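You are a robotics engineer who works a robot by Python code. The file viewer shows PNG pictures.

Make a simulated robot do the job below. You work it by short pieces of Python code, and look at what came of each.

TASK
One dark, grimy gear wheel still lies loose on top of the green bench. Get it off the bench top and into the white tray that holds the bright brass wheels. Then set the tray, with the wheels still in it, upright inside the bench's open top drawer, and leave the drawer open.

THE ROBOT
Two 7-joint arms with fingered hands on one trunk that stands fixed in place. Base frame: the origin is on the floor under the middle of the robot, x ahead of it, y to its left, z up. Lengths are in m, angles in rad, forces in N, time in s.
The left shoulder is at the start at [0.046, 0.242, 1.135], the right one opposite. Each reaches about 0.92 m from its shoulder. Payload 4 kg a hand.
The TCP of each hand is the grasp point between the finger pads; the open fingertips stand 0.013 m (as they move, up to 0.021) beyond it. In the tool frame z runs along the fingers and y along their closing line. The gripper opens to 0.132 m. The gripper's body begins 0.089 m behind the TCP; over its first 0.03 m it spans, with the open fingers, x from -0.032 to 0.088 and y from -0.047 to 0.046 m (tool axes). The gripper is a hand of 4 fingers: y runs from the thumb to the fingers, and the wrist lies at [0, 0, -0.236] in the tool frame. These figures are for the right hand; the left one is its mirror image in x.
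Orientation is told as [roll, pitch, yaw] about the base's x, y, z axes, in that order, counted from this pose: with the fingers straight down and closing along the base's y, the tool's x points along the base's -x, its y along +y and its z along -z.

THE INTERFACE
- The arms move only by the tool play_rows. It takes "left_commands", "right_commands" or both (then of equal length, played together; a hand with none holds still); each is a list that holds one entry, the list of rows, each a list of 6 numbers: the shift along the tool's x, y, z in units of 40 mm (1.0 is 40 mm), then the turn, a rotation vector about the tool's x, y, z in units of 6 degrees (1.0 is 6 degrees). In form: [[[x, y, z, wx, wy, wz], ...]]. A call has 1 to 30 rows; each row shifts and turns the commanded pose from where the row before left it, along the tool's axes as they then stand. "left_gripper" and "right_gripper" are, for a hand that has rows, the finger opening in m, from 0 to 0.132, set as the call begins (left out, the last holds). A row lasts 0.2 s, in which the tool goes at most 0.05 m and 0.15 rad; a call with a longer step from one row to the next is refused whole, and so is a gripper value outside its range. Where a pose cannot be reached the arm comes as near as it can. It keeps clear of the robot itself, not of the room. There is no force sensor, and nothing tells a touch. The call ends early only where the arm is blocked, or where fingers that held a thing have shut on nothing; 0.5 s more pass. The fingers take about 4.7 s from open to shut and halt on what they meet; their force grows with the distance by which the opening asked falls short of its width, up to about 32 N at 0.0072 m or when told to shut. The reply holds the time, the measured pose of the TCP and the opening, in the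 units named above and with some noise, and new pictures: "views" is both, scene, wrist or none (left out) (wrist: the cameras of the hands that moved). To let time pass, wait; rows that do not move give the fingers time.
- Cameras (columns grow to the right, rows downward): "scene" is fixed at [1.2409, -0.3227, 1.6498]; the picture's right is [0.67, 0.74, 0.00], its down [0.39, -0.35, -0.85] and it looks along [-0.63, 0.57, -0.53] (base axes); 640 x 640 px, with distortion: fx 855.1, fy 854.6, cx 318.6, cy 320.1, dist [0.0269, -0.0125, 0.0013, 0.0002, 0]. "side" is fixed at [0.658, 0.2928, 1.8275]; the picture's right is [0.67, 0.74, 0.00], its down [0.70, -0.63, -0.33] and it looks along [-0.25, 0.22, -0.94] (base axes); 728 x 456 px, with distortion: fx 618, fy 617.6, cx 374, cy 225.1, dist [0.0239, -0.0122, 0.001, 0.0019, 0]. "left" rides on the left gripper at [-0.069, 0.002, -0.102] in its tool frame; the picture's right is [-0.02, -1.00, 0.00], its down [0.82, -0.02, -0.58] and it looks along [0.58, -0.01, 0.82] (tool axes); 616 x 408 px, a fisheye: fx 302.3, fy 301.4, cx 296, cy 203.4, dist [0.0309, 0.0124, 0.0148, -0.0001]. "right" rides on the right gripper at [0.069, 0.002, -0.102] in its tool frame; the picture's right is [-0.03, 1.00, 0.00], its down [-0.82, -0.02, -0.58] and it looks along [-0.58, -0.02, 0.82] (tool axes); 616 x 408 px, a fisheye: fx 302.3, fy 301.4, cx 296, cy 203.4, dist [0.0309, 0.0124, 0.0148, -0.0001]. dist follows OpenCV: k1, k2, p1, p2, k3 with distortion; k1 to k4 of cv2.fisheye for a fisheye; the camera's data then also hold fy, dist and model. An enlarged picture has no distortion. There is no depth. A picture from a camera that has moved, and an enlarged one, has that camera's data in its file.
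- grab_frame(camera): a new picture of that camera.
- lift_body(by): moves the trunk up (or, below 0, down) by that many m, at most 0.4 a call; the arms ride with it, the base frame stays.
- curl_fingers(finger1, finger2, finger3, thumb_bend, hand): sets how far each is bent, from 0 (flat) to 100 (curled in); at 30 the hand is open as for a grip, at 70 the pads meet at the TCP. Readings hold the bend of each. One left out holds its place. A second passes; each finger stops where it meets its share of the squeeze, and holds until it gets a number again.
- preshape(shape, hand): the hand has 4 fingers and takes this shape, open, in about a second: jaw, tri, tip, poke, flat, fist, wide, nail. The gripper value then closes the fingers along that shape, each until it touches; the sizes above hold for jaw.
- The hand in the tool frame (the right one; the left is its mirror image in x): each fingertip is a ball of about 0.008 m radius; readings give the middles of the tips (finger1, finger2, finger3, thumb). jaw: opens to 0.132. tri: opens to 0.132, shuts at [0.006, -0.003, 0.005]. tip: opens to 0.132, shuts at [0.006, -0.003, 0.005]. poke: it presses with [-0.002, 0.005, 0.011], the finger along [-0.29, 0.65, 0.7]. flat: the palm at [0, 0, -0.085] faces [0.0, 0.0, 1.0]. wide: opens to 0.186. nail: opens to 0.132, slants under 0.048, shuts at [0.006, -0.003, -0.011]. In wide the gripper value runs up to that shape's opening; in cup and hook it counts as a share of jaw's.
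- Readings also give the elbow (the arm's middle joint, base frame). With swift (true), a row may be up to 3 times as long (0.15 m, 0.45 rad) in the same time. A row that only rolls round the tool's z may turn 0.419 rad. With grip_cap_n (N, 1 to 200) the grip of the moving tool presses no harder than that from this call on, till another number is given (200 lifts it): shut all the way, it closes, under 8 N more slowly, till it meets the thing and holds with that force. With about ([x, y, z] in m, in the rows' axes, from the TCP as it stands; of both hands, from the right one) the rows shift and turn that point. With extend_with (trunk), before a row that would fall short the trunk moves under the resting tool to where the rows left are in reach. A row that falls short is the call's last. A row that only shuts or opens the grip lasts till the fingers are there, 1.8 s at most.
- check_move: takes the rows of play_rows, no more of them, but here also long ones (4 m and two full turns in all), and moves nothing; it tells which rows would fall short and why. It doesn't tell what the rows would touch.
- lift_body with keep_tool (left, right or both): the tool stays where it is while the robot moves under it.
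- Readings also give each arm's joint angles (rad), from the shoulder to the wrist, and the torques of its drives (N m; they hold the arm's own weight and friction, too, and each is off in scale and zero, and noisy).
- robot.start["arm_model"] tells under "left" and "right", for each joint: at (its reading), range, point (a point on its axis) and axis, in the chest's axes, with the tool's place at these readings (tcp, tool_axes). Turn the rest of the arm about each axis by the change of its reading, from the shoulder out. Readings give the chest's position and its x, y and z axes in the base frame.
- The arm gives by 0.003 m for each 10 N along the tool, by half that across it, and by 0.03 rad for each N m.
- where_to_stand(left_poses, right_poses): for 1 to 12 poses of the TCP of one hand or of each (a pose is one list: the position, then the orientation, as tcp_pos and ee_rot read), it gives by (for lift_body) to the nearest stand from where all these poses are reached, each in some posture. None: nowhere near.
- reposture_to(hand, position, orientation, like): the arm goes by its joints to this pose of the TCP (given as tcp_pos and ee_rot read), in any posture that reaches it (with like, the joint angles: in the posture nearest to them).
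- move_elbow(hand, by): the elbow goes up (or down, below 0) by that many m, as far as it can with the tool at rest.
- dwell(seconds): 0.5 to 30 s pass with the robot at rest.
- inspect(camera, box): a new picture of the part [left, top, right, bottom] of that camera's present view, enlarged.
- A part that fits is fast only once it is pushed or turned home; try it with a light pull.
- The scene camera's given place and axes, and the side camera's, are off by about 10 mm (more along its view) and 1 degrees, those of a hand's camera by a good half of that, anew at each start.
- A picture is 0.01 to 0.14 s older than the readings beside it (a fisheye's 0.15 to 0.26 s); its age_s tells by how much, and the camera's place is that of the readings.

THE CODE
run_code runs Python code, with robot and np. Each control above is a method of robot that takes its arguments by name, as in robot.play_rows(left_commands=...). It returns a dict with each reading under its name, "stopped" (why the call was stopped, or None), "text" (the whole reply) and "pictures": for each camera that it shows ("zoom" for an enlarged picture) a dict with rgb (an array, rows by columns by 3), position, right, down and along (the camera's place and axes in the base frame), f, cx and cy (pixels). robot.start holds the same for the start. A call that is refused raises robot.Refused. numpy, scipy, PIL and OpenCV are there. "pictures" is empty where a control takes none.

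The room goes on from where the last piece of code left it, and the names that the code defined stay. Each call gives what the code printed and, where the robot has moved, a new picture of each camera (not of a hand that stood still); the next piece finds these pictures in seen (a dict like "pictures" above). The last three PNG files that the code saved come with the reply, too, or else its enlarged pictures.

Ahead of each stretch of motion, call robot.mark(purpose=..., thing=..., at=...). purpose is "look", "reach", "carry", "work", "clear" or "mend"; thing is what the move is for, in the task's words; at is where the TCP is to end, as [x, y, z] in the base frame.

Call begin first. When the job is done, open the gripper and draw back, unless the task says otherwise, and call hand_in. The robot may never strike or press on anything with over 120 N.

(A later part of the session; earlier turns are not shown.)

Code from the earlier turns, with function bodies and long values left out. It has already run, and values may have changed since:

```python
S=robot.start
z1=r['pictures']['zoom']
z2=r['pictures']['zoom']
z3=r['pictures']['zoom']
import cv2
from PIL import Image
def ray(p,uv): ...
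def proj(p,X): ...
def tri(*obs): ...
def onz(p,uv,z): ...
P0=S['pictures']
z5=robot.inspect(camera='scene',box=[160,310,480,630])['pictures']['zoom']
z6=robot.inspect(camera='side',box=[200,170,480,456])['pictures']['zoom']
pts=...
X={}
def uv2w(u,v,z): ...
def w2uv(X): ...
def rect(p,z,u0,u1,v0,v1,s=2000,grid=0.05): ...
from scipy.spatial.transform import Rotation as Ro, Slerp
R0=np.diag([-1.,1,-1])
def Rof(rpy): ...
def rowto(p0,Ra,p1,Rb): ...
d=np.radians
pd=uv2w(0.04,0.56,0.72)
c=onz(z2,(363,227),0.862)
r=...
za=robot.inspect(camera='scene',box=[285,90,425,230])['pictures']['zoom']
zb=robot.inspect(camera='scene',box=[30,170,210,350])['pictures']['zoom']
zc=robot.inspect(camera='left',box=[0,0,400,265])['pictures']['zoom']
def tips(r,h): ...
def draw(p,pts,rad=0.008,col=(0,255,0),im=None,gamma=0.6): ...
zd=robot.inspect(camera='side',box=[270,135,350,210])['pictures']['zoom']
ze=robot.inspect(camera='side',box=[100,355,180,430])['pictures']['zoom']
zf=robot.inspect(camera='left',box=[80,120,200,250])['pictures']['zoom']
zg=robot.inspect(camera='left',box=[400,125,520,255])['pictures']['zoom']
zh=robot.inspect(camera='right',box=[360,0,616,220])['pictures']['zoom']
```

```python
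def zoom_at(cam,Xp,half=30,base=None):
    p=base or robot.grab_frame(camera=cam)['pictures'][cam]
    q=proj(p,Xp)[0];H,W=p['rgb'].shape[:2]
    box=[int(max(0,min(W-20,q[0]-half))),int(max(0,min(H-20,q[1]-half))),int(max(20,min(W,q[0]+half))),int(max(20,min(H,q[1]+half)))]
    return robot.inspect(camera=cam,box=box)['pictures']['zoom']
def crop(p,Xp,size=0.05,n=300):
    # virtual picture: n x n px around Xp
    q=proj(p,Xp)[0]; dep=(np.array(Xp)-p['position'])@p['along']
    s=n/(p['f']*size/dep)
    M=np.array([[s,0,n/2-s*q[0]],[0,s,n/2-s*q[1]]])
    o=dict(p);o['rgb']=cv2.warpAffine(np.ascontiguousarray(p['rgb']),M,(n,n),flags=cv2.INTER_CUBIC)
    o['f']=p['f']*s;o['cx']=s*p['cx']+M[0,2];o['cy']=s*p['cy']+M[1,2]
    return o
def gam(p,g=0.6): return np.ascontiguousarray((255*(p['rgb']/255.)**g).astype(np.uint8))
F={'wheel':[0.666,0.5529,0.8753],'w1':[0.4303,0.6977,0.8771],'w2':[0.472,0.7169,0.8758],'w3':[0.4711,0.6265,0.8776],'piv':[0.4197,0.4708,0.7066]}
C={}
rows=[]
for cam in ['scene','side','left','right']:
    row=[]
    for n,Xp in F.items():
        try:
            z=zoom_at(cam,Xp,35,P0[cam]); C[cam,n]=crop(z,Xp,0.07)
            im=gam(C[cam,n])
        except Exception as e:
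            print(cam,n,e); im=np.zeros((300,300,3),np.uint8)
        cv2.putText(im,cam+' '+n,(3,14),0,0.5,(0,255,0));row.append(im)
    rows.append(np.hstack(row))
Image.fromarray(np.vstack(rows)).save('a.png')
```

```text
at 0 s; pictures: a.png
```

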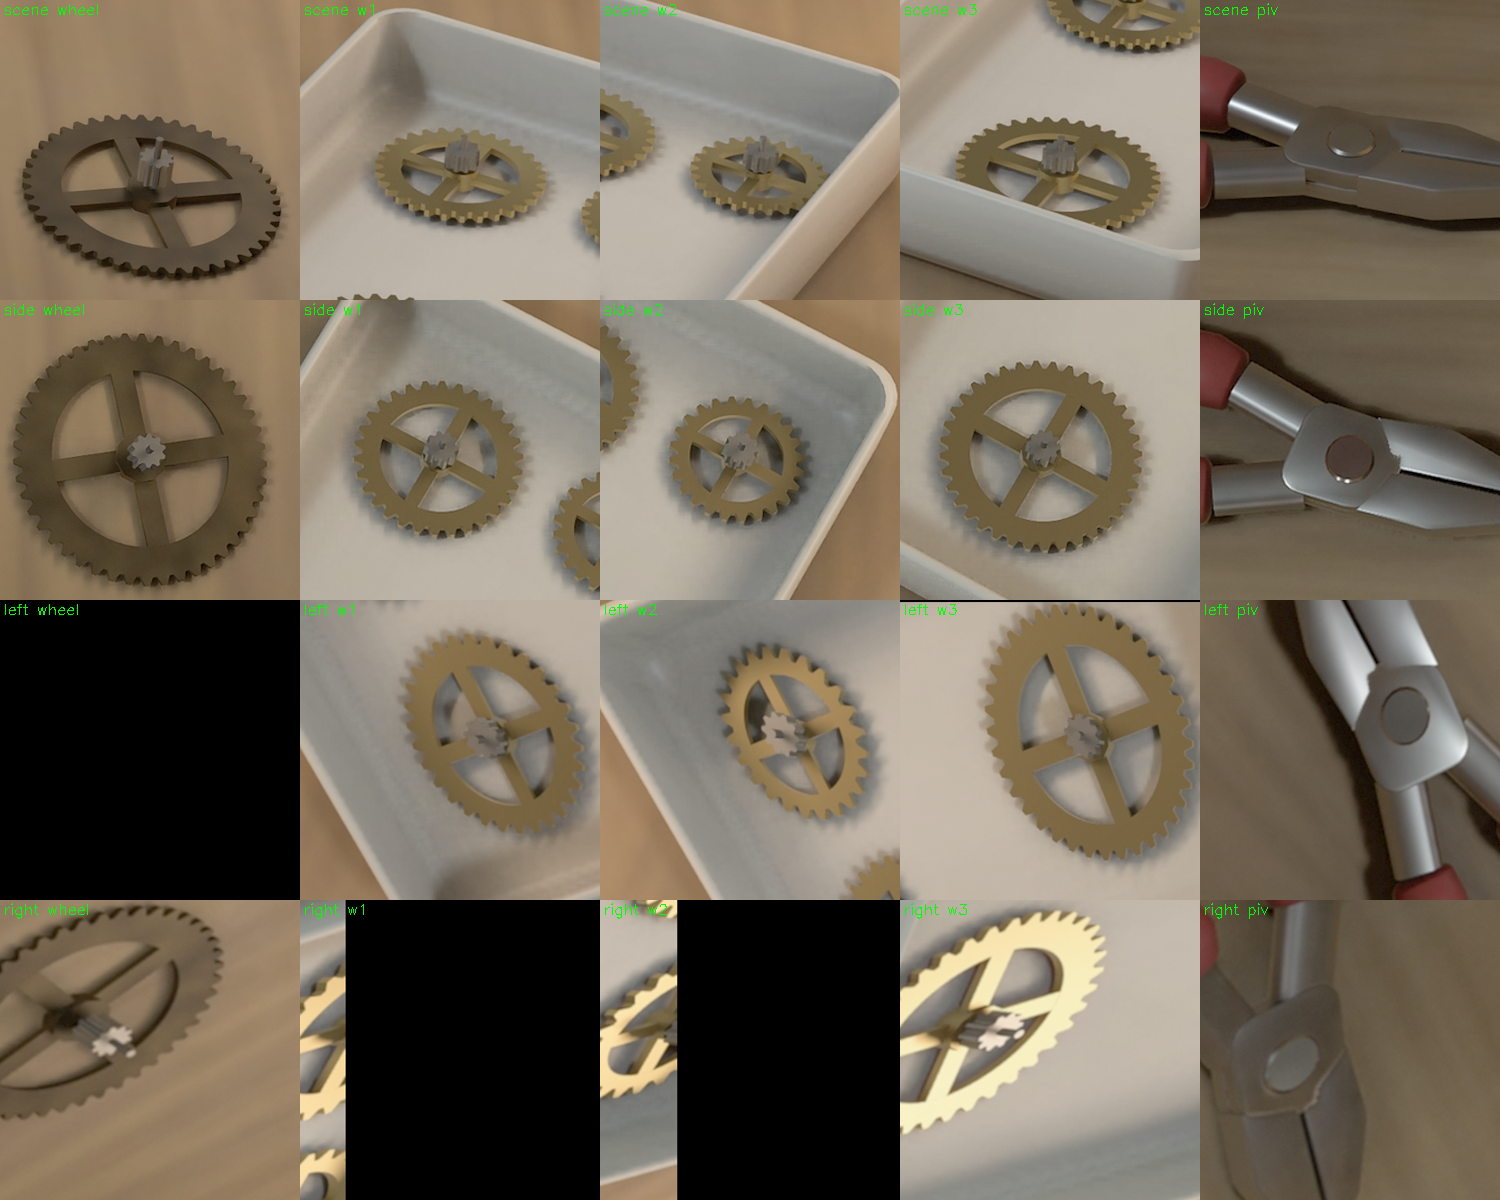

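```python
from scipy.optimize import least_squares
CAMS=['scene','side','left','right']
corr={c:np.zeros(6) for c in CAMS}
def fix(p,cam,cc=None):
    c=(cc or corr)[cam]
    Rc=np.stack([p['right'],p['down'],p['along']],1)
    Rn=Rc@Ro.from_rotvec(c[3:]).as_matrix()
    o=dict(p);o['position']=np.array(p['position'])+Rc@c[:3];o['right'],o['down'],o['along']=Rn.T
    return o
OBS=[] # cam, pic, uv, name or known point, sigma(m)
for cam,dd in {'scene':{'wheel':(157,158),'w1':(162,150),'w2':(161,151),'w3':(159,148),'piv':(151,140)},
 'side':{'wheel':(147,152),'w1':(141,149),'w2':(140,151),'w3':(143,149),'piv':(149,157)},
 'left':{'w1':(183,136),'w2':(179,134),'w3':(182,135),'piv':(205,115)},
 'right':{'wheel':(113,141),'w3':(102,130),'piv':(92,165)}}.items():
    for n,uv in dd.items(): OBS.append((cam,C[cam,n],uv,n,0.0004))
tl=tips(S,'left');tr=tips(S,'right')
for i,uv in {2:(101,420),3:(177,457),1:(434,309),0:(511,340)}.items(): OBS.append(('scene',za,uv,tl[i],0.0009))
for i,uv in {3:(88,440),2:(146,488),0:(491,298),1:(553,338)}.items(): OBS.append(('scene',zb,uv,tr[i],0.0009))
for i,uv in {2:(288,190),3:(411,319)}.items(): OBS.append(('side',zd,uv,tl[i],0.001))
for i,uv in {0:(327,146),1:(452,313)}.items(): OBS.append(('side',ze,uv,tr[i],0.001))
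for i,uv in {0:(241,192),1:(352,482)}.items(): OBS.append(('left',zf,uv,tl[i],0.0015))
for i,uv in {3:(314,207),2:(198,480)}.items(): OBS.append(('left',zg,uv,tl[i],0.0015))
for i,uv in {3:(134,166),2:(155,229),0:(463,156),1:(446,220)}.items(): OBS.append(('right',P0['right'],uv,tr[i],0.002))
FX={k:np.array(v) for k,v in F.items()}
for n in ['pencil tip','cork c2','front top far','floor far-front corner']:
    FX[n]=X[n];OBS.append(('side',z6,pts[n][0],n,0.002));OBS.append(('scene',z5,pts[n][1],n,0.002))
def BA(verbose=True):
    names=list(FX)
    loc=[]
    for cam,p,uv,t,s in OBS:
        o,dd=ray(p,uv);Rc=np.stack([p['right'],p['down'],p['along']],1);loc.append((o,Rc,np.linalg.solve(Rc,dd)))
    def unpack(x):
        return {c:x[6*i:6*i+6] for i,c in enumerate(CAMS)},{n:x[24+3*i:27+3*i] for i,n in enumerate(names)}
    def res(x):
        cc,fx=unpack(x);out=[]
        Rr={c:Ro.from_rotvec(cc[c][3:]).as_matrix() for c in CAMS}
        for (cam,p,uv,t,s),(o,Rc,dl) in zip(OBS,loc):
            o2=o+Rc@cc[cam][:3];d2=Rc@Rr[cam]@dl;d2/=np.linalg.norm(d2)
            Xp=fx[t] if isinstance(t,str) else t
            out.append(np.cross(Xp-o2,d2)/s)
        for c in CAMS:
            k=1 if c in('scene','side') else 0.5
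            out.append(cc[c][:3]/(k*np.array([0.007,0.007,0.012])));out.append(cc[c][3:]/(k*0.011))
        return np.concatenate(out)
    x0=np.concatenate([corr[c] for c in CAMS]+[FX[n] for n in names])
    s=least_squares(res,x0,x_scale=0.01)
    cc,fx=unpack(s.x);corr.update(cc);FX.update(fx)
    sd=np.sqrt(np.diag(np.linalg.inv(s.jac.T@s.jac)))
    if verbose:
        for c in CAMS: print(c,corr[c])
        for i,n in enumerate(names): print(n,FX[n],sd[24+3*i:27+3*i])
        print('res mm',[round(float(np.linalg.norm(s.fun[3*i:3*i+3])*OBS[i][4]*1000),1) for i in range(len(OBS))])
BA()
```

```text
scene [-0.0013  0.0059 -0.0125 -0.004  -0.0051 -0.0156]
side [-0.0006  0.0039 -0.0089 -0.0063 -0.0039 -0.0009]
left [ 0.0021 -0.0032  0.0045 -0.0014 -0.0023  0.    ]
right [-0.0013 -0.0011 -0.0042 -0.0023 -0.0111  0.0105]
wheel [0.6721 0.5432 0.8713] [0.0011 0.0013 0.0016]
w1 [0.4328 0.6879 0.8723] [0.0014 0.0017 0.0018]
w2 [0.4749 0.7069 0.8717] [0.0013 0.0018 0.0017]
w3 [0.4737 0.6171 0.8726] [0.0012 0.0014 0.0015]
piv [0.4263 0.4577 0.7044] [0.0016 0.0015 0.002 ]
pencil tip [0.6469 0.3257 0.6929] [0.0024 0.0023 0.0043]
cork c2 [0.6376 0.2433 0.7173] [0.0024 0.0021 0.0041]
front top far [0.1939 0.4265 0.8178] [0.0035 0.0025 0.0043]
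floor far-front corner [0.2235 0.4219 0.696 ] [0.0035 0.0027 0.0048]
res mm [0.1, 0.1, 0.0, 0.3, 0.2, 0.1, 0.3, 0.2, 0.3, 0.2, 0.2, 0.2, 0.1, 0.0, 0.1, 0.2, 0.2, 0.4, 0.8, 0.9, 1.3, 0.6, 0.8, 1.3, 0.4, 1.5, 0.4, 0.5, 1.4, 1.4, 0.8, 0.3, 0.6, 0.8, 0.9, 2.1, 1.4, 0.6, 0.6, 0.0, 0.0, 0.7, 0.7, 0.1, 0.1]
at 0 s; pictures: none, as the robot has not moved
```

```python
cmd={'p':np.array(S['left_tcp_pos'],float),'R':Rof(S['left_ee_rot'])}
def show(r):
    print('stopped:',r['stopped'],'t',r['time_s'])
    for k in ['left_tcp_pos','left_ee_rot','left_finger_gap','left_bend','left_fingertips','left_joint angles','left_joint torques','left_elbow','chest position']:
        print(' ',k,np.array(r[k]).tolist())
def plan(wps,step=0.04,astep=0.11,n=None,ease=True,blend=0.04):
    # wps: list of (p,R); smooth path with rounded corners, eased
    Ps=[cmd['p']]+[np.array(w[0],float) for w in wps];Rs=[cmd['R']]+[w[1] for w in wps]
    seg=[max(np.linalg.norm(Ps[i+1]-Ps[i])/step,Ro.from_matrix(Rs[i].T@Rs[i+1]).magnitude()/astep,1e-6) for i in range(len(wps))]
    T=np.concatenate([[0],np.cumsum(seg)])
    sl=Slerp(T,Ro.from_matrix(np.array(Rs)));Pa=np.array(Ps)
    def P(t): return np.array([np.interp(t,T,Pa[:,k]) for k in range(3)])
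    def Psm(t):
        w=min(blend/step,t,T[-1]-t)
        return np.mean([P(x) for x in np.linspace(t-w,t+w,11)],0) if w>1e-9 else P(t)
    if n is None: n=int(np.ceil(T[-1]+(1.4 if ease and T[-1]>1 else 0)))
    w=np.ones(n)
    if ease and n>=3:
        w[0]=w[-1]=0.45
        if n>=5: w[1]=w[-2]=0.85
    ts=np.cumsum(w)/w.sum()*T[-1]
    rows=[];p,R=cmd['p'],cmd['R']
    for t in ts:
        t=min(t,T[-1]);p1,R1=Psm(t),sl(t).as_matrix()
        rows.append([float(x) for x in rowto(p,R,p1,R1)]);p,R=p1,R1
    return rows,p,R
def go(wps,grip=None,pad=0,cap=None,views=None,check=True,**kw):
    global last
    rows,p,R=plan(wps,**kw);rows+= [[0]*6]*pad
    if check:
        t=robot.check_move(left_commands=[rows])['text']
        if 'every row is in reach' not in t: print(t);return None
    a=dict(left_commands=[rows])
    if grip is not None:a['left_gripper']=grip
    if cap is not None:a['grip_cap_n']=cap
    if views:a['views']=views
    last=robot.play_rows(**a);cmd['p'],cmd['R']=p,R
    print(len(rows),'rows; aim',p,'err',np.array(last['left_tcp_pos'])-p);show(last)
    return last
robot.mark(purpose='reach',thing='dark, grimy gear wheel',at=[0.666,0.545,0.872])
last=robot.preshape(shape='tip',hand='left');show(last)
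```

```text
stopped: None t 0.9
  left_tcp_pos [0.3909, 0.4971, 1.1683]
  left_ee_rot [0.0, 0.001, 0.0]
  left_finger_gap 0.1317
  left_bend [30.0, 30.0, 30.0, 30.0]
  left_fingertips [[-0.0181, 0.0733, 0.0057], [0.0175, 0.0744, 0.0038], [0.018, -0.0738, 0.0048], [-0.018, -0.0738, 0.0049]]
  left_joint angles [2.925, 1.244, -2.314, 1.651, -1.187, 2.012, -1.222]
  left_joint torques [9.51, -13.5, 7.3, -1.45, 0.03, -0.05, 0.01]
  left_elbow [0.1068, 0.5706, 1.2574]
  chest position [0.0263, 0.0005, 1.1367]
at 1 s; pictures: scene, side
```

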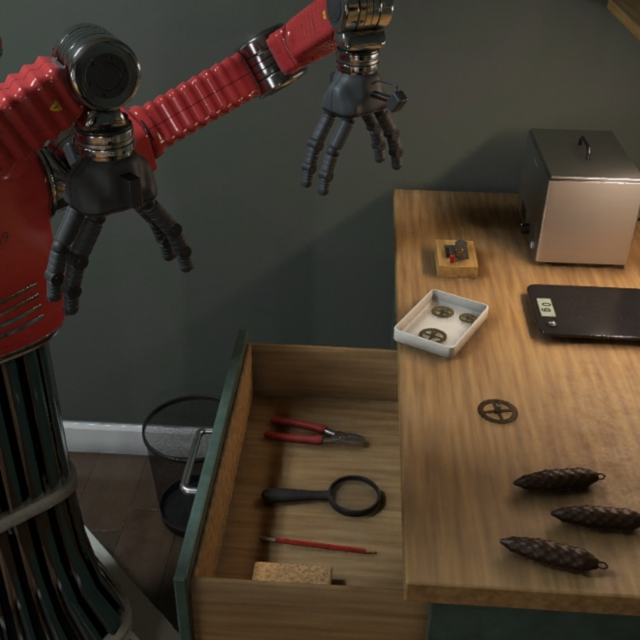

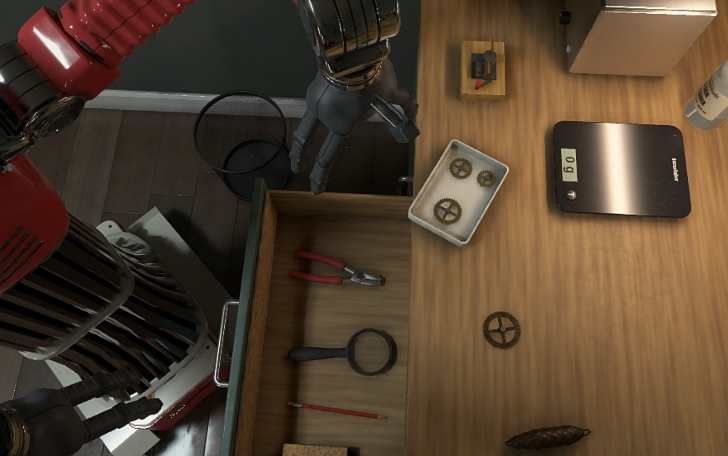

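```python
Rg=Rof([0,d(-8),d(11)])
pin=FX['wheel'].copy()
off=np.array([-0.006,-0.003,0.005])
pg=pin+[0,0,-0.003]-Rg@off
print(pg)
robot.mark(purpose='reach',thing='dark, grimy gear wheel',at=pg.tolist())
go([(pg+[-0.02,0,0.10],Rg),(pg+[0,0,0.04],Rg)],grip=0.03,step=0.03)
```

```text
[0.665  0.5449 0.8724]
15 rows; aim [0.665  0.5449 0.9124] err [0.0014 0.0011 0.0011]
stopped: None t 5.1
  left_tcp_pos [0.6664, 0.546, 0.9135]
  left_ee_rot [-0.002, -0.142, 0.194]
  left_finger_gap 0.0301
  left_bend [61.0, 61.0, 61.0, 61.0]
  left_fingertips [[-0.0189, 0.0232, 0.0045], [0.0179, 0.0225, 0.0049], [0.0177, -0.0233, 0.0056], [-0.0182, -0.0228, 0.0038]]
  left_joint angles [1.894, 0.782, -2.11, 0.735, -1.189, 1.297, -1.492]
  left_joint torques [21.48, -1.82, 5.32, -1.61, -0.03, -0.12, 0.05]
  left_elbow [0.3114, 0.4718, 1.1797]
  chest position [0.0266, 0.0005, 1.1368]
at 5 s; pictures: scene, left, side
```

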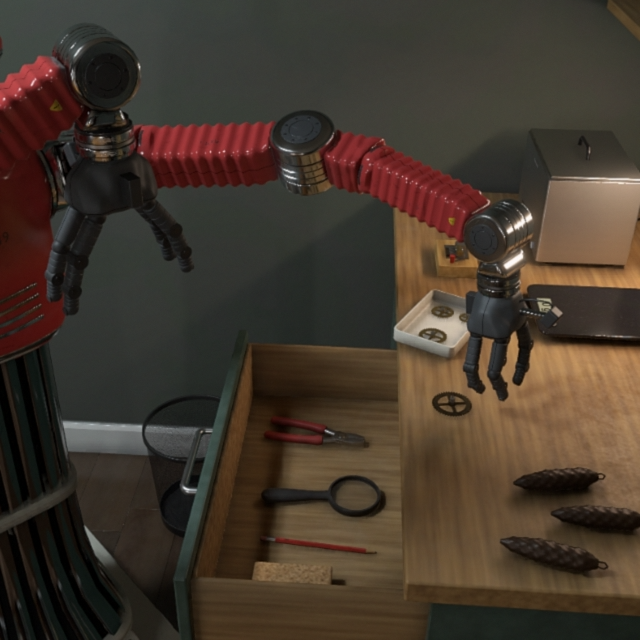

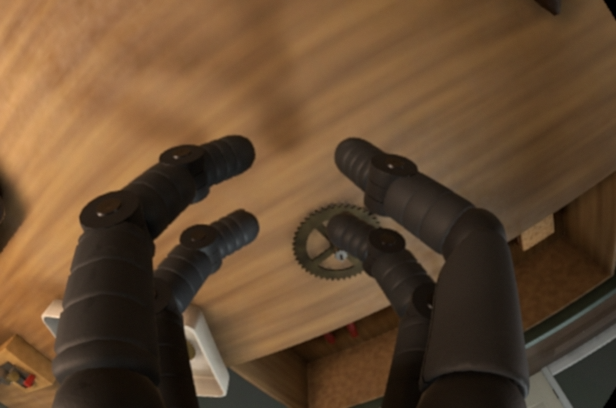

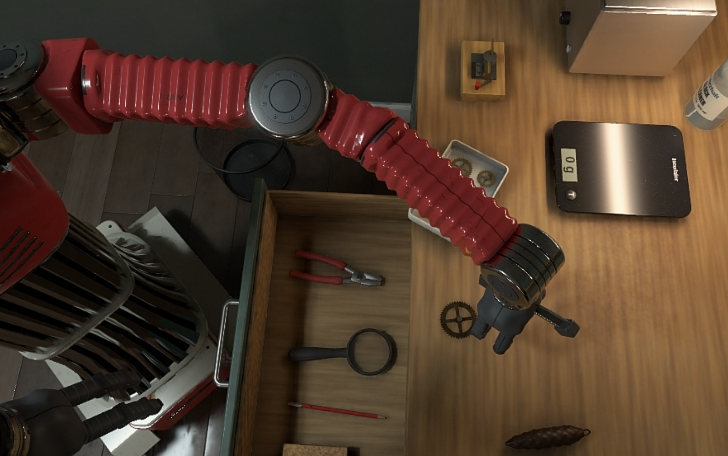

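```python
g=onz(fix(seen['side'],'side'),(459,319),0.862);print(g)
def look(Xp,size=0.09,n=500,cams=('scene','side','left'),half=None,show_tips=True,extra=None,name='a.png'):
    out={};ims=[]
    for cam in cams:
        base=fix(robot.grab_frame(camera=cam)['pictures'][cam],cam)
        dist=np.linalg.norm(np.array(Xp)-base['position'])
        z=zoom_at(cam,Xp,max(25,0.55*size/dist*base['f']),base)
        c=crop(fix(z,cam),Xp,size,n)
        raw=dict(c)
        for k in('position','right','down','along'):raw[k]=z[k]
        out[cam]=raw
        im=draw(c,tips(last,'left')) if show_tips else gam(c)
        if extra is not None: im=draw(c,extra,0.001,(255,0,0),im)
        ims.append(im)
    Image.fromarray(np.hstack(ims)).save(name)
    return out
L1=look(g+[0,0,0.008],0.08)
L2=look(np.array(last['left_tcp_pos']),0.11,name='b.png')
```

```text
[0.6156 0.5054 0.862 ]
at 5 s; pictures: a.png, b.png
```

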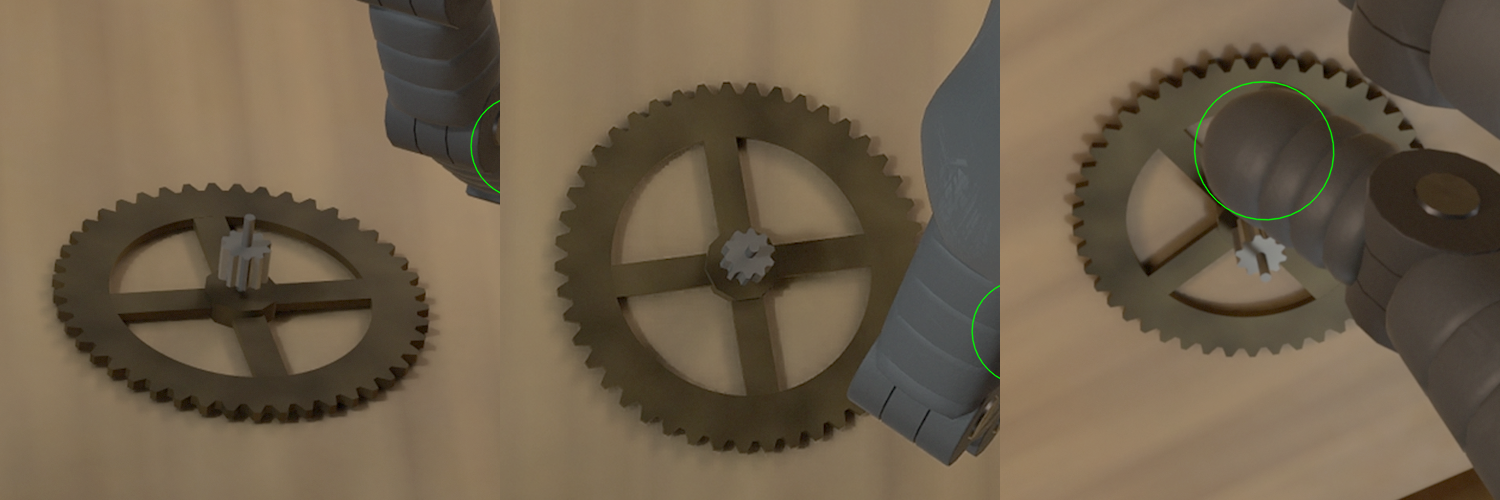

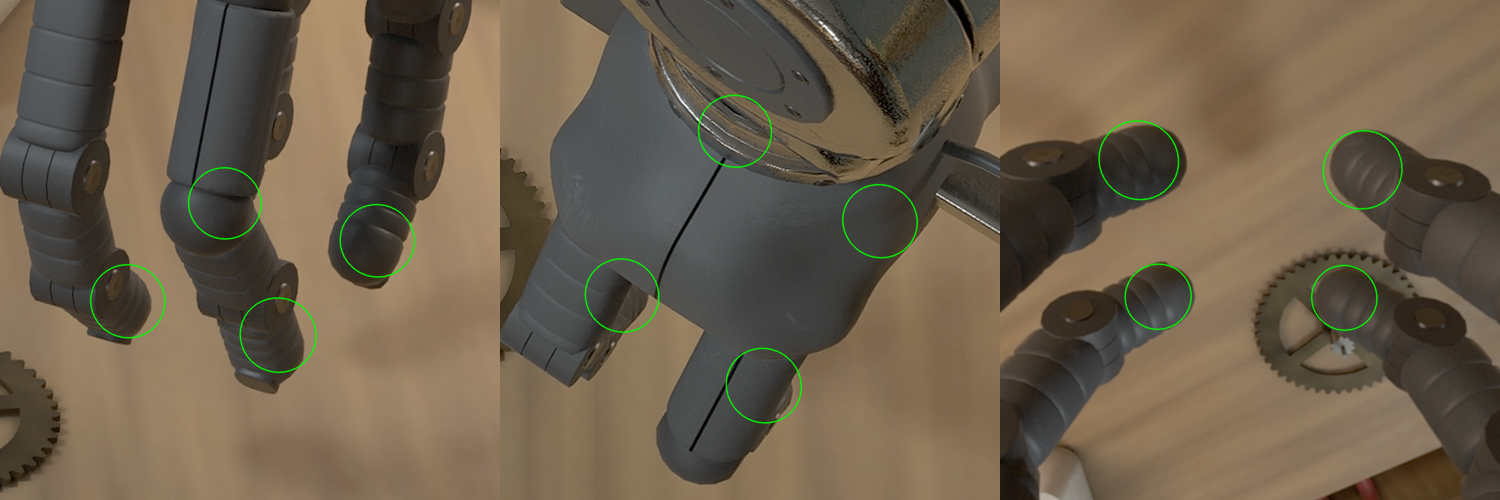

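```python
tl=tips(last,'left')
for i,uv in {0:(367,246),3:(266,340),2:(114,303)}.items(): OBS.append(('scene',L2['scene'],uv,tl[i],0.0009))
for i,uv in {0:(147,163),3:(371,167),1:(161,295),2:(347,298)}.items(): OBS.append(('left',L2['left'],uv,tl[i],0.0007))
FX['wheel2']=g.copy()
for cam,uv in {'scene':(248,244),'side':(248,254),'left':(261,258)}.items(): OBS.append((cam,L1[cam],uv,'wheel2',0.0003))
FX['sp']=g.copy()
BA0=dict(FX);del FX['sp']
BA()
print('wheel top face centre',tri((fix(L1['scene'],'scene'),(241,298)),(fix(L1['side'],'side'),(241,266))))
# tray map
zt=fix(z1,'side');zs=fix(z3,'scene')
for n,a,b in [('A',(320,58),(215,80)),('B',(471,135),(432,145)),('C',(348,347),(290,309)),('D',(191,260),(58,234))]:
    print(n,tri((zt,a),(zs,b)))
def rectw(p,z,c,ang,hx,hy,s=3000,grid=0.02):
    ex=np.array([np.cos(ang),np.sin(ang),0]);ey=np.array([-np.sin(ang),np.cos(ang),0])
    xs=np.arange(-hx,hx,1/s);ys=np.arange(hy,-hy,-1/s)
    xx,yy=np.meshgrid(xs,ys)
    W=xx[...,None]*ex+yy[...,None]*ey+np.array([c[0],c[1],z])
    q=proj(p,W.reshape(-1,3)).reshape(len(ys),len(xs),2).astype(np.float32)
    im=cv2.remap(np.ascontiguousarray(p['rgb']),q[...,0],q[...,1],cv2.INTER_CUBIC)
    im=(255*(im/255.)**0.65).astype(np.uint8)
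    for x in np.arange(np.ceil(-hx/grid)*grid,hx,grid):
        i=int(round((x+hx)*s));cv2.line(im,(i,0),(i,im.shape[0]),(0,200,255),1);cv2.putText(im,'%.2f'%x,(i+2,12),0,0.4,(255,255,255))
    for y in np.arange(np.ceil(-hy/grid)*grid,hy,grid):
        j=int(round((hy-y)*s));cv2.line(im,(0,j),(im.shape[1],j),(0,200,255),1);cv2.putText(im,'%.2f'%y,(2,j-2),0,0.4,(255,255,255))
    return im
tc=np.array([0.463,0.652]);ta=d(107.5)
zs2=fix(robot.inspect(camera='scene',box=[385,275,495,370])['pictures']['zoom'],'scene')
zt2=fix(robot.inspect(camera='side',box=[400,130,520,255])['pictures']['zoom'],'side')
Image.fromarray(np.vstack([np.hstack([rectw(p,0.885,tc,ta,0.1,0.08) for p in ps]) for ps in [(zt,zs,fix(zc,'left')),(zt2,zs2,fix(zh,'right'))]])).save('a.png')
```

```text
scene [-0.0028  0.0018 -0.0137 -0.0073 -0.0031 -0.0201]
side [-0.0037  0.0028 -0.0099 -0.0073  0.0007 -0.0032]
left [ 0.001  -0.0029  0.0049  0.0023 -0.0026 -0.0019]
right [-0.0014 -0.0014 -0.0043 -0.006  -0.0094  0.0107]
wheel [0.6733 0.5447 0.8724] [0.0006 0.0007 0.0009]
w1 [0.4336 0.6896 0.8722] [0.0008 0.0011 0.0011]
w2 [0.4757 0.7086 0.8718] [0.0008 0.001  0.0011]
w3 [0.4746 0.6186 0.8727] [0.0007 0.0008 0.0009]
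piv [0.4279 0.4595 0.7034] [0.001  0.001  0.0013]
pencil tip [0.649  0.3274 0.6929] [0.002  0.002  0.0039]
cork c2 [0.6396 0.2449 0.7172] [0.002  0.0018 0.0038]
front top far [0.1946 0.4278 0.8158] [0.0032 0.0024 0.004 ]
floor far-front corner [0.2247 0.4236 0.6937] [0.0032 0.0025 0.0044]
wheel2 [0.6171 0.5056 0.8729] [0.0005 0.0004 0.0006]
res mm [0.1, 0.1, 0.0, 0.2, 0.2, 0.1, 0.3, 0.2, 0.4, 0.2, 0.3, 0.2, 0.1, 0.1, 0.1, 0.2, 0.2, 0.3, 0.6, 0.7, 1.8, 0.4, 0.9, 1.2, 0.5, 1.6, 0.5, 0.3, 1.6, 2.2, 0.2, 1.4, 1.3, 0.9, 1.1, 2.1, 1.5, 0.6, 0.6, 0.0, 0.0, 0.6, 0.6, 0.1, 0.1, 0.3, 0.6, 1.1, 0.8, 1.0, 0.5, 0.3, 0.2, 0.0, 0.2]
wheel top face centre (array([0.6171, 0.5058, 0.8618]), [0.00011610292416156625, 0.00011610292416158467])
A (array([0.3925, 0.7103, 0.884 ]), [0.0005069127825442951, 0.0005069127825442828])
B (array([0.489 , 0.7435, 0.8818]), [0.00042801999036436834, 0.00042801999036431006])
C (array([0.5353, 0.5958, 0.8832]), [0.0009248970391291928, 0.0009248970391291618])
D (array([0.4363, 0.5642, 0.8835]), [2.2148150069598172e-05, 2.2148150069734738e-05])
at 5 s; pictures: a.png
```

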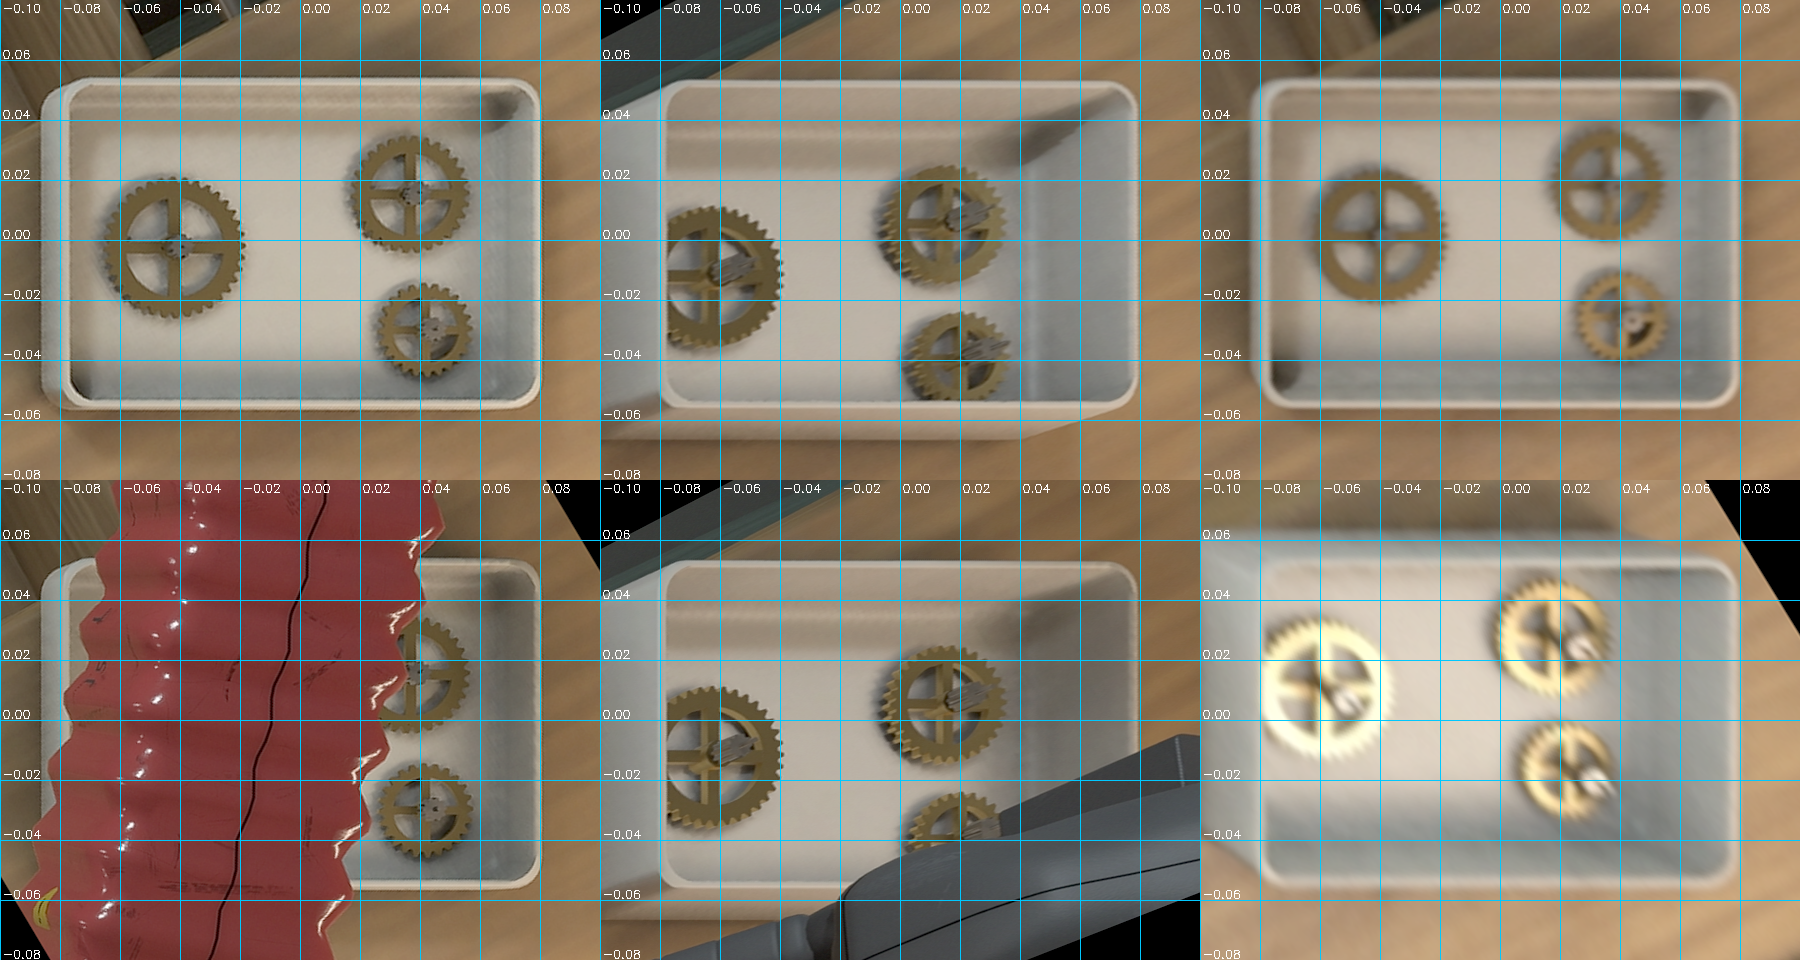

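```python
Rg=Rof([0,d(2),d(10)])
pin=FX['wheel2'].copy()
off=np.array([-0.018,0,0.005])
pg=np.array([pin[0],pin[1],0.8702])-Rg@off
print(pg)
robot.mark(purpose='reach',thing='dark, grimy gear wheel',at=pg.tolist())
go([(pg+[0.008,0.005,0.03],Rg),(pg+[0,0,0.014],Rg)],grip=0.022,step=0.02,blend=0.015)
L1=look(pin+[0,0,0.005],0.08,extra=[pin])
print(tips(last,'left'))
```

```text
[0.5995 0.5025 0.8758]
6 rows; aim [0.5995 0.5025 0.8898] err [-0.0022  0.0006  0.0031]
stopped: None t 6.8
  left_tcp_pos [0.5973, 0.5031, 0.8929]
  left_ee_rot [-0.003, 0.031, 0.174]
  left_finger_gap 0.0221
  left_bend [64.0, 64.0, 64.0, 63.0]
  left_fingertips [[-0.018, 0.0188, 0.0053], [0.0181, 0.0188, 0.0059], [0.0184, -0.0191, 0.0046], [-0.0175, -0.0188, 0.0053]]
  left_joint angles [1.962, 0.897, -2.149, 1.07, -1.229, 1.391, -1.316]
  left_joint torques [18.81, -2.79, 7.1, -1.33, 0.03, -0.06, -0.02]
  left_elbow [0.279, 0.5061, 1.1886]
  chest position [0.0266, 0.0005, 1.1368]
[[0.6116 0.5247 0.887 ]
 [0.576  0.5184 0.8875]
 [0.5824 0.4811 0.8889]
 [0.6176 0.4876 0.8871]]
at 7 s; pictures: scene, left, side, a.png
```

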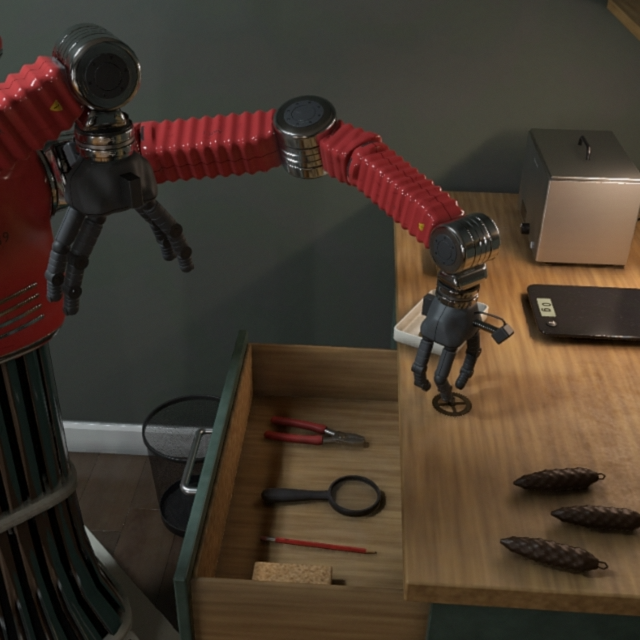

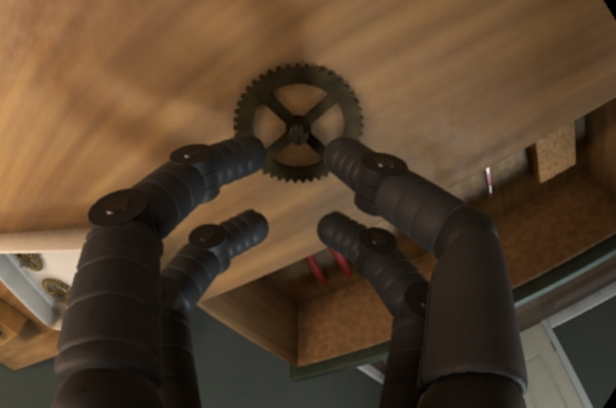

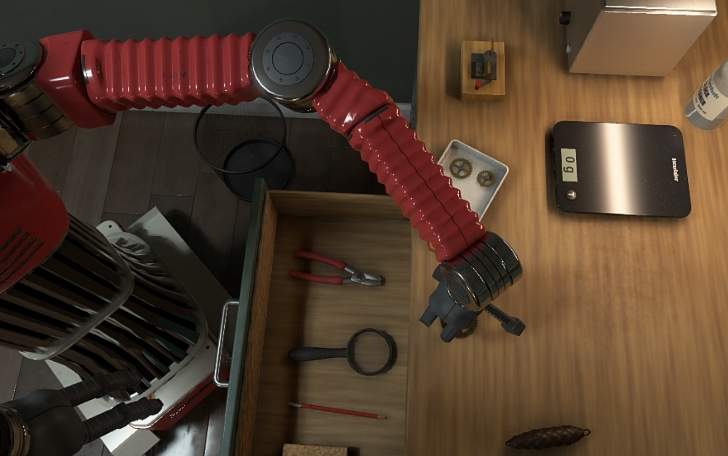

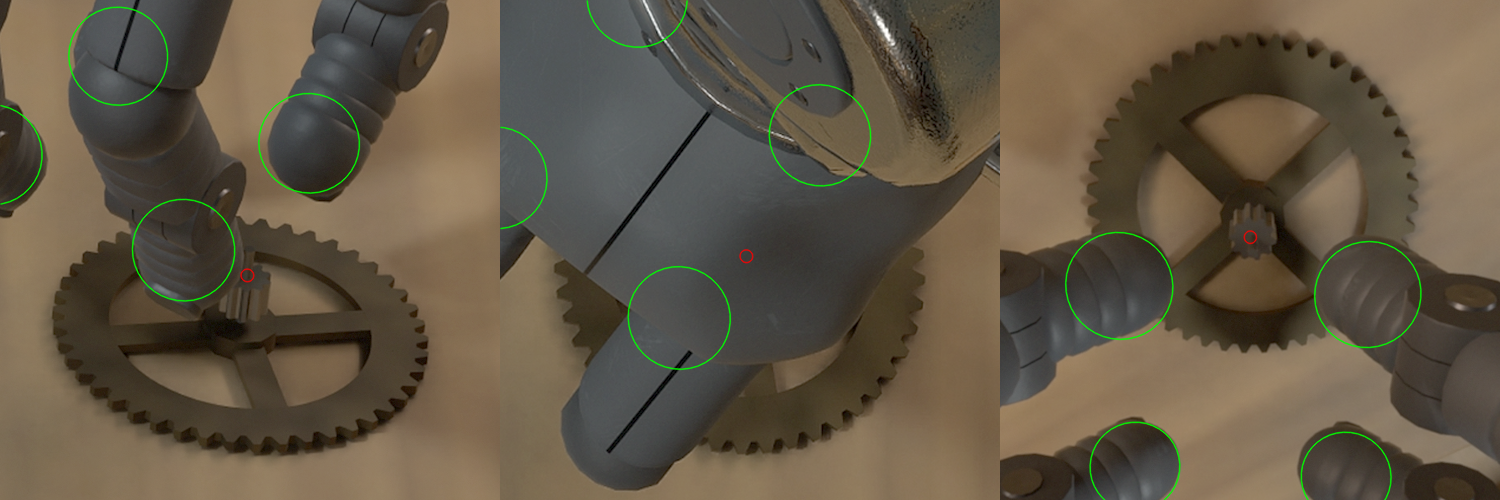

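```python
def read(n=6):
    rs=[robot.grab_frame(camera='side') for _ in range(n)]
    o=dict(rs[-1])
    for k in ['left_tcp_pos','left_ee_rot','left_fingertips','left_finger_gap','left_joint torques']:
        if k in o: o[k]=np.mean([r[k] for r in rs],0)
    return o,rs
o,rs=read()
print(rs[0].keys())
for r in rs: print(r.get('time_s'),r.get('left_tcp_pos'),r.get('left_ee_rot'),r.get('left_joint torques'))
print(robot.check_move(left_commands=[[[0,0,0,0,0,0]]])['text'])
```

```text
dict_keys(['stopped', 'text', 'taken', 'pictures'])
None None None None
None None None None
None None None None
None None None None
None None None None
None None None None
every row is in reach
left fingertips at the last pose, as now bent (base frame): [[0.613, 0.525, 0.886], [0.578, 0.519, 0.887], [0.584, 0.481, 0.887], [0.62, 0.487, 0.886]]
at 7 s; pictures: scene, side
```

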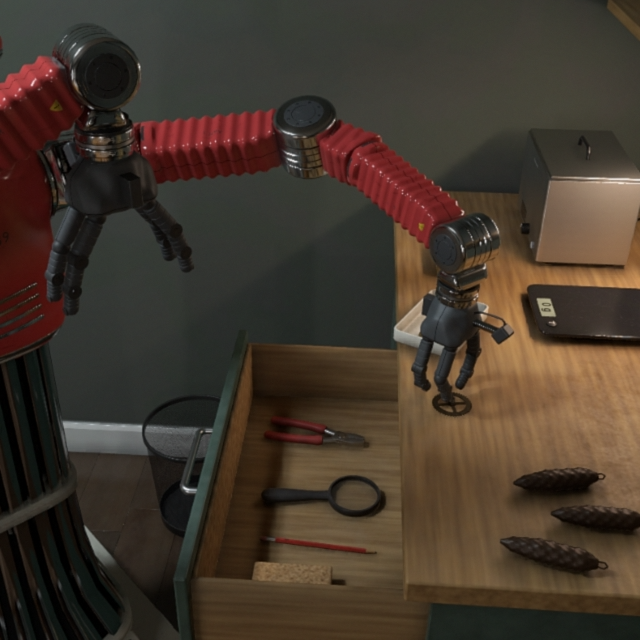

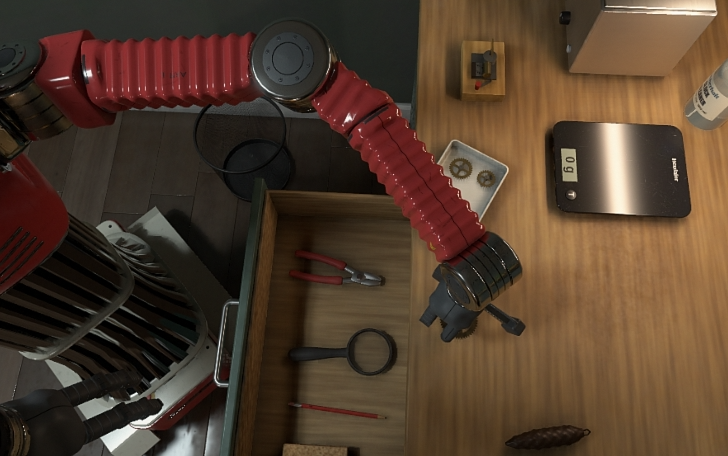

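```python
def campose(p): return np.array(p['position']),np.stack([p['right'],p['down'],p['along']],1)
pc,Rc=campose(P0['left']);Rt=Rof(S['left_ee_rot'])
cam_t=Rt.T@(pc-np.array(S['left_tcp_pos']));cam_R=Rt.T@Rc
print(cam_t,cam_R)
def tcp_now(n=8,v=False):
    ps=[];Rs=[]
    for _ in range(n):
        pc,Rc=campose(robot.grab_frame(camera='left')['pictures']['left'])
        R=Rc@cam_R.T;ps.append(pc-R@cam_t);Rs.append(R)
    if v: print(np.array(ps))
    R=Ro.from_matrix(np.array(Rs)).mean().as_matrix()
    return np.mean(ps,0),R
p,R=tcp_now(v=True);print(p,Ro.from_matrix(R@R0.T).as_euler('xyz'),p+R@off)
```

```text
[-0.0695  0.0031 -0.1045] [[-0.0255  0.8158  0.5778]
 [-0.9997 -0.0212 -0.0142]
 [ 0.0007 -0.5779  0.816 ]]
[[0.5971 0.5016 0.8905]
 [0.5971 0.5016 0.8905]
 [0.5971 0.5016 0.8905]
 [0.5971 0.5016 0.8905]
 [0.5971 0.5016 0.8905]
 [0.5971 0.5016 0.8905]
 [0.5971 0.5016 0.8905]
 [0.5971 0.5016 0.8905]]
[0.5971 0.5016 0.8905] [-0.0045  0.0326  0.1724] [0.6147 0.5046 0.885 ]
at 7 s; pictures: none, as the robot has not moved
```

```python
cam_t=np.array([-0.0688,0.0023,-0.1023])
cmd['p']=cmd['p']+np.array([-0.0009,0.0004,0.002])
robot.mark(purpose='reach',thing='dark, grimy gear wheel',at=pg.tolist())
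go([(pg,Rg)],step=0.008)
L1=look(pin+[0,0,0.0],0.06,extra=[pin])
print(tips(last,'left'))
```

```text
4 rows; aim [0.5995 0.5025 0.8758] err [ 0.0001 -0.0011  0.002 ]
stopped: None t 8.0
  left_tcp_pos [0.5996, 0.5014, 0.8778]
  left_ee_rot [-0.001, 0.032, 0.172]
  left_finger_gap 0.0222
  left_bend [63.0, 64.0, 64.0, 63.0]
  left_fingertips [[-0.018, 0.0188, 0.0053], [0.0181, 0.0188, 0.0059], [0.0184, -0.0191, 0.0046], [-0.0175, -0.0188, 0.0053]]
  left_joint angles [1.93, 0.888, -2.145, 1.061, -1.232, 1.365, -1.314]
  left_joint torques [16.95, -3.26, 5.22, -1.07, 0.14, -0.11, 0.0]
  left_elbow [0.2877, 0.5055, 1.1826]
  chest position [0.026, 0.0004, 1.1369]
[[0.6139 0.523  0.8719]
 [0.5784 0.5168 0.8725]
 [0.5846 0.4794 0.8738]
 [0.6199 0.4858 0.872 ]]
at 8 s; pictures: scene, left, side, a.png
```

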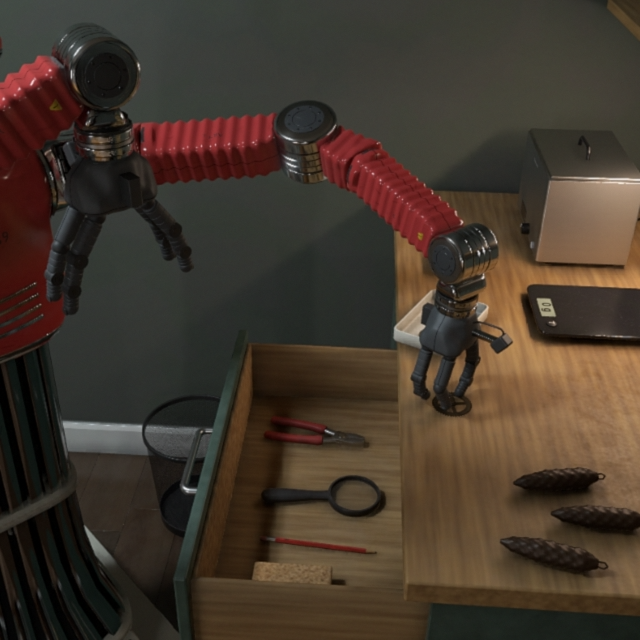

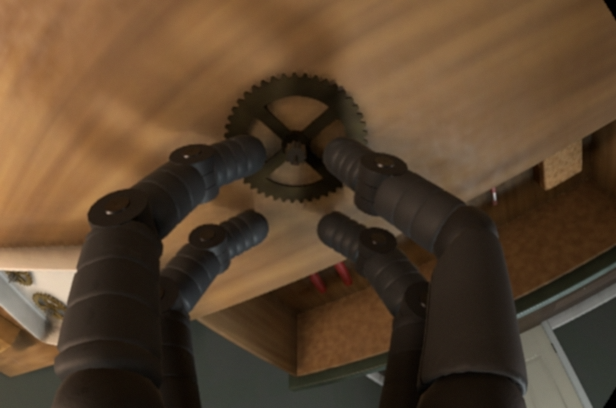

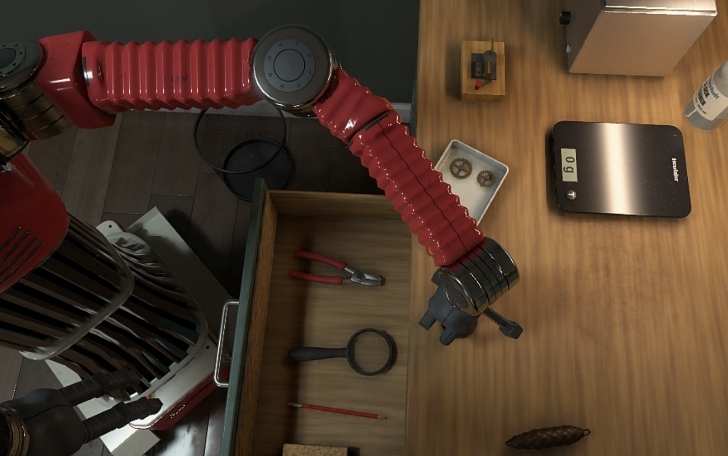

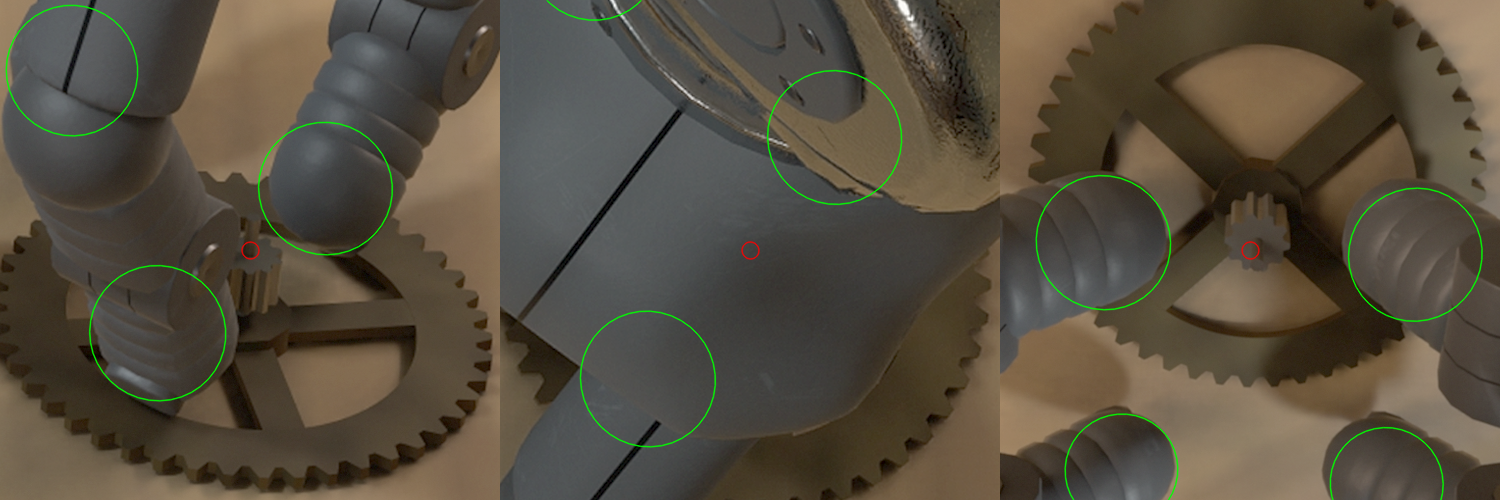

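```python
cmd['p']=cmd['p']+np.array([0,0,0.0018])
go([(pg+[0.0003,0,-0.0004],Rg)],n=1)
robot.mark(purpose='reach',thing='dark, grimy gear wheel',at=cmd['p'].tolist())
last=robot.play_rows(left_commands=[[[0]*6]],left_gripper=0.0,grip_cap_n=8);show(last)
L1=look(pin+[0,0,0.0],0.07,extra=[pin])
print(tips(last,'left'))
```

```text
1 rows; aim [0.5998 0.5025 0.8754] err [ 0.0012 -0.0011  0.0036]
stopped: None t 8.5
  left_tcp_pos [0.601, 0.5014, 0.879]
  left_ee_rot [-0.001, 0.03, 0.173]
  left_finger_gap 0.0228
  left_bend [64.0, 64.0, 64.0, 63.0]
  left_fingertips [[-0.018, 0.0188, 0.0053], [0.0181, 0.0188, 0.0059], [0.0184, -0.0191, 0.0046], [-0.0175, -0.0188, 0.0053]]
  left_joint angles [1.925, 0.885, -2.143, 1.052, -1.23, 1.365, -1.321]
  left_joint torques [14.66, -1.97, 4.83, -1.21, -0.21, -0.53, -0.06]
  left_elbow [0.2881, 0.4985, 1.1773]
  chest position [0.0253, -0.0017, 1.1366]
stopped: None t 10.2
  left_tcp_pos [0.6017, 0.5015, 0.8776]
  left_ee_rot [-0.001, 0.027, 0.171]
  left_finger_gap 0.0047
  left_bend [70.0, 71.0, 71.0, 68.0]
  left_fingertips [[-0.0178, 0.0099, 0.0041], [0.0182, 0.0064, 0.0046], [0.0178, -0.0062, 0.0039], [-0.0182, -0.0091, 0.0034]]
  left_joint angles [1.925, 0.885, -2.142, 1.051, -1.232, 1.361, -1.321]
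  left_joint torques [14.62, -2.45, 4.52, -1.06, 0.01, 0.25, -0.01]
  left_elbow [0.2881, 0.4985, 1.1773]
  chest position [0.0271, -0.0006, 1.136]
[[0.6174 0.5143 0.873 ]
 [0.5826 0.5047 0.8735]
 [0.5851 0.4923 0.8742]
 [0.6211 0.4956 0.8737]]
at 10 s; pictures: scene, left, side, a.png
```

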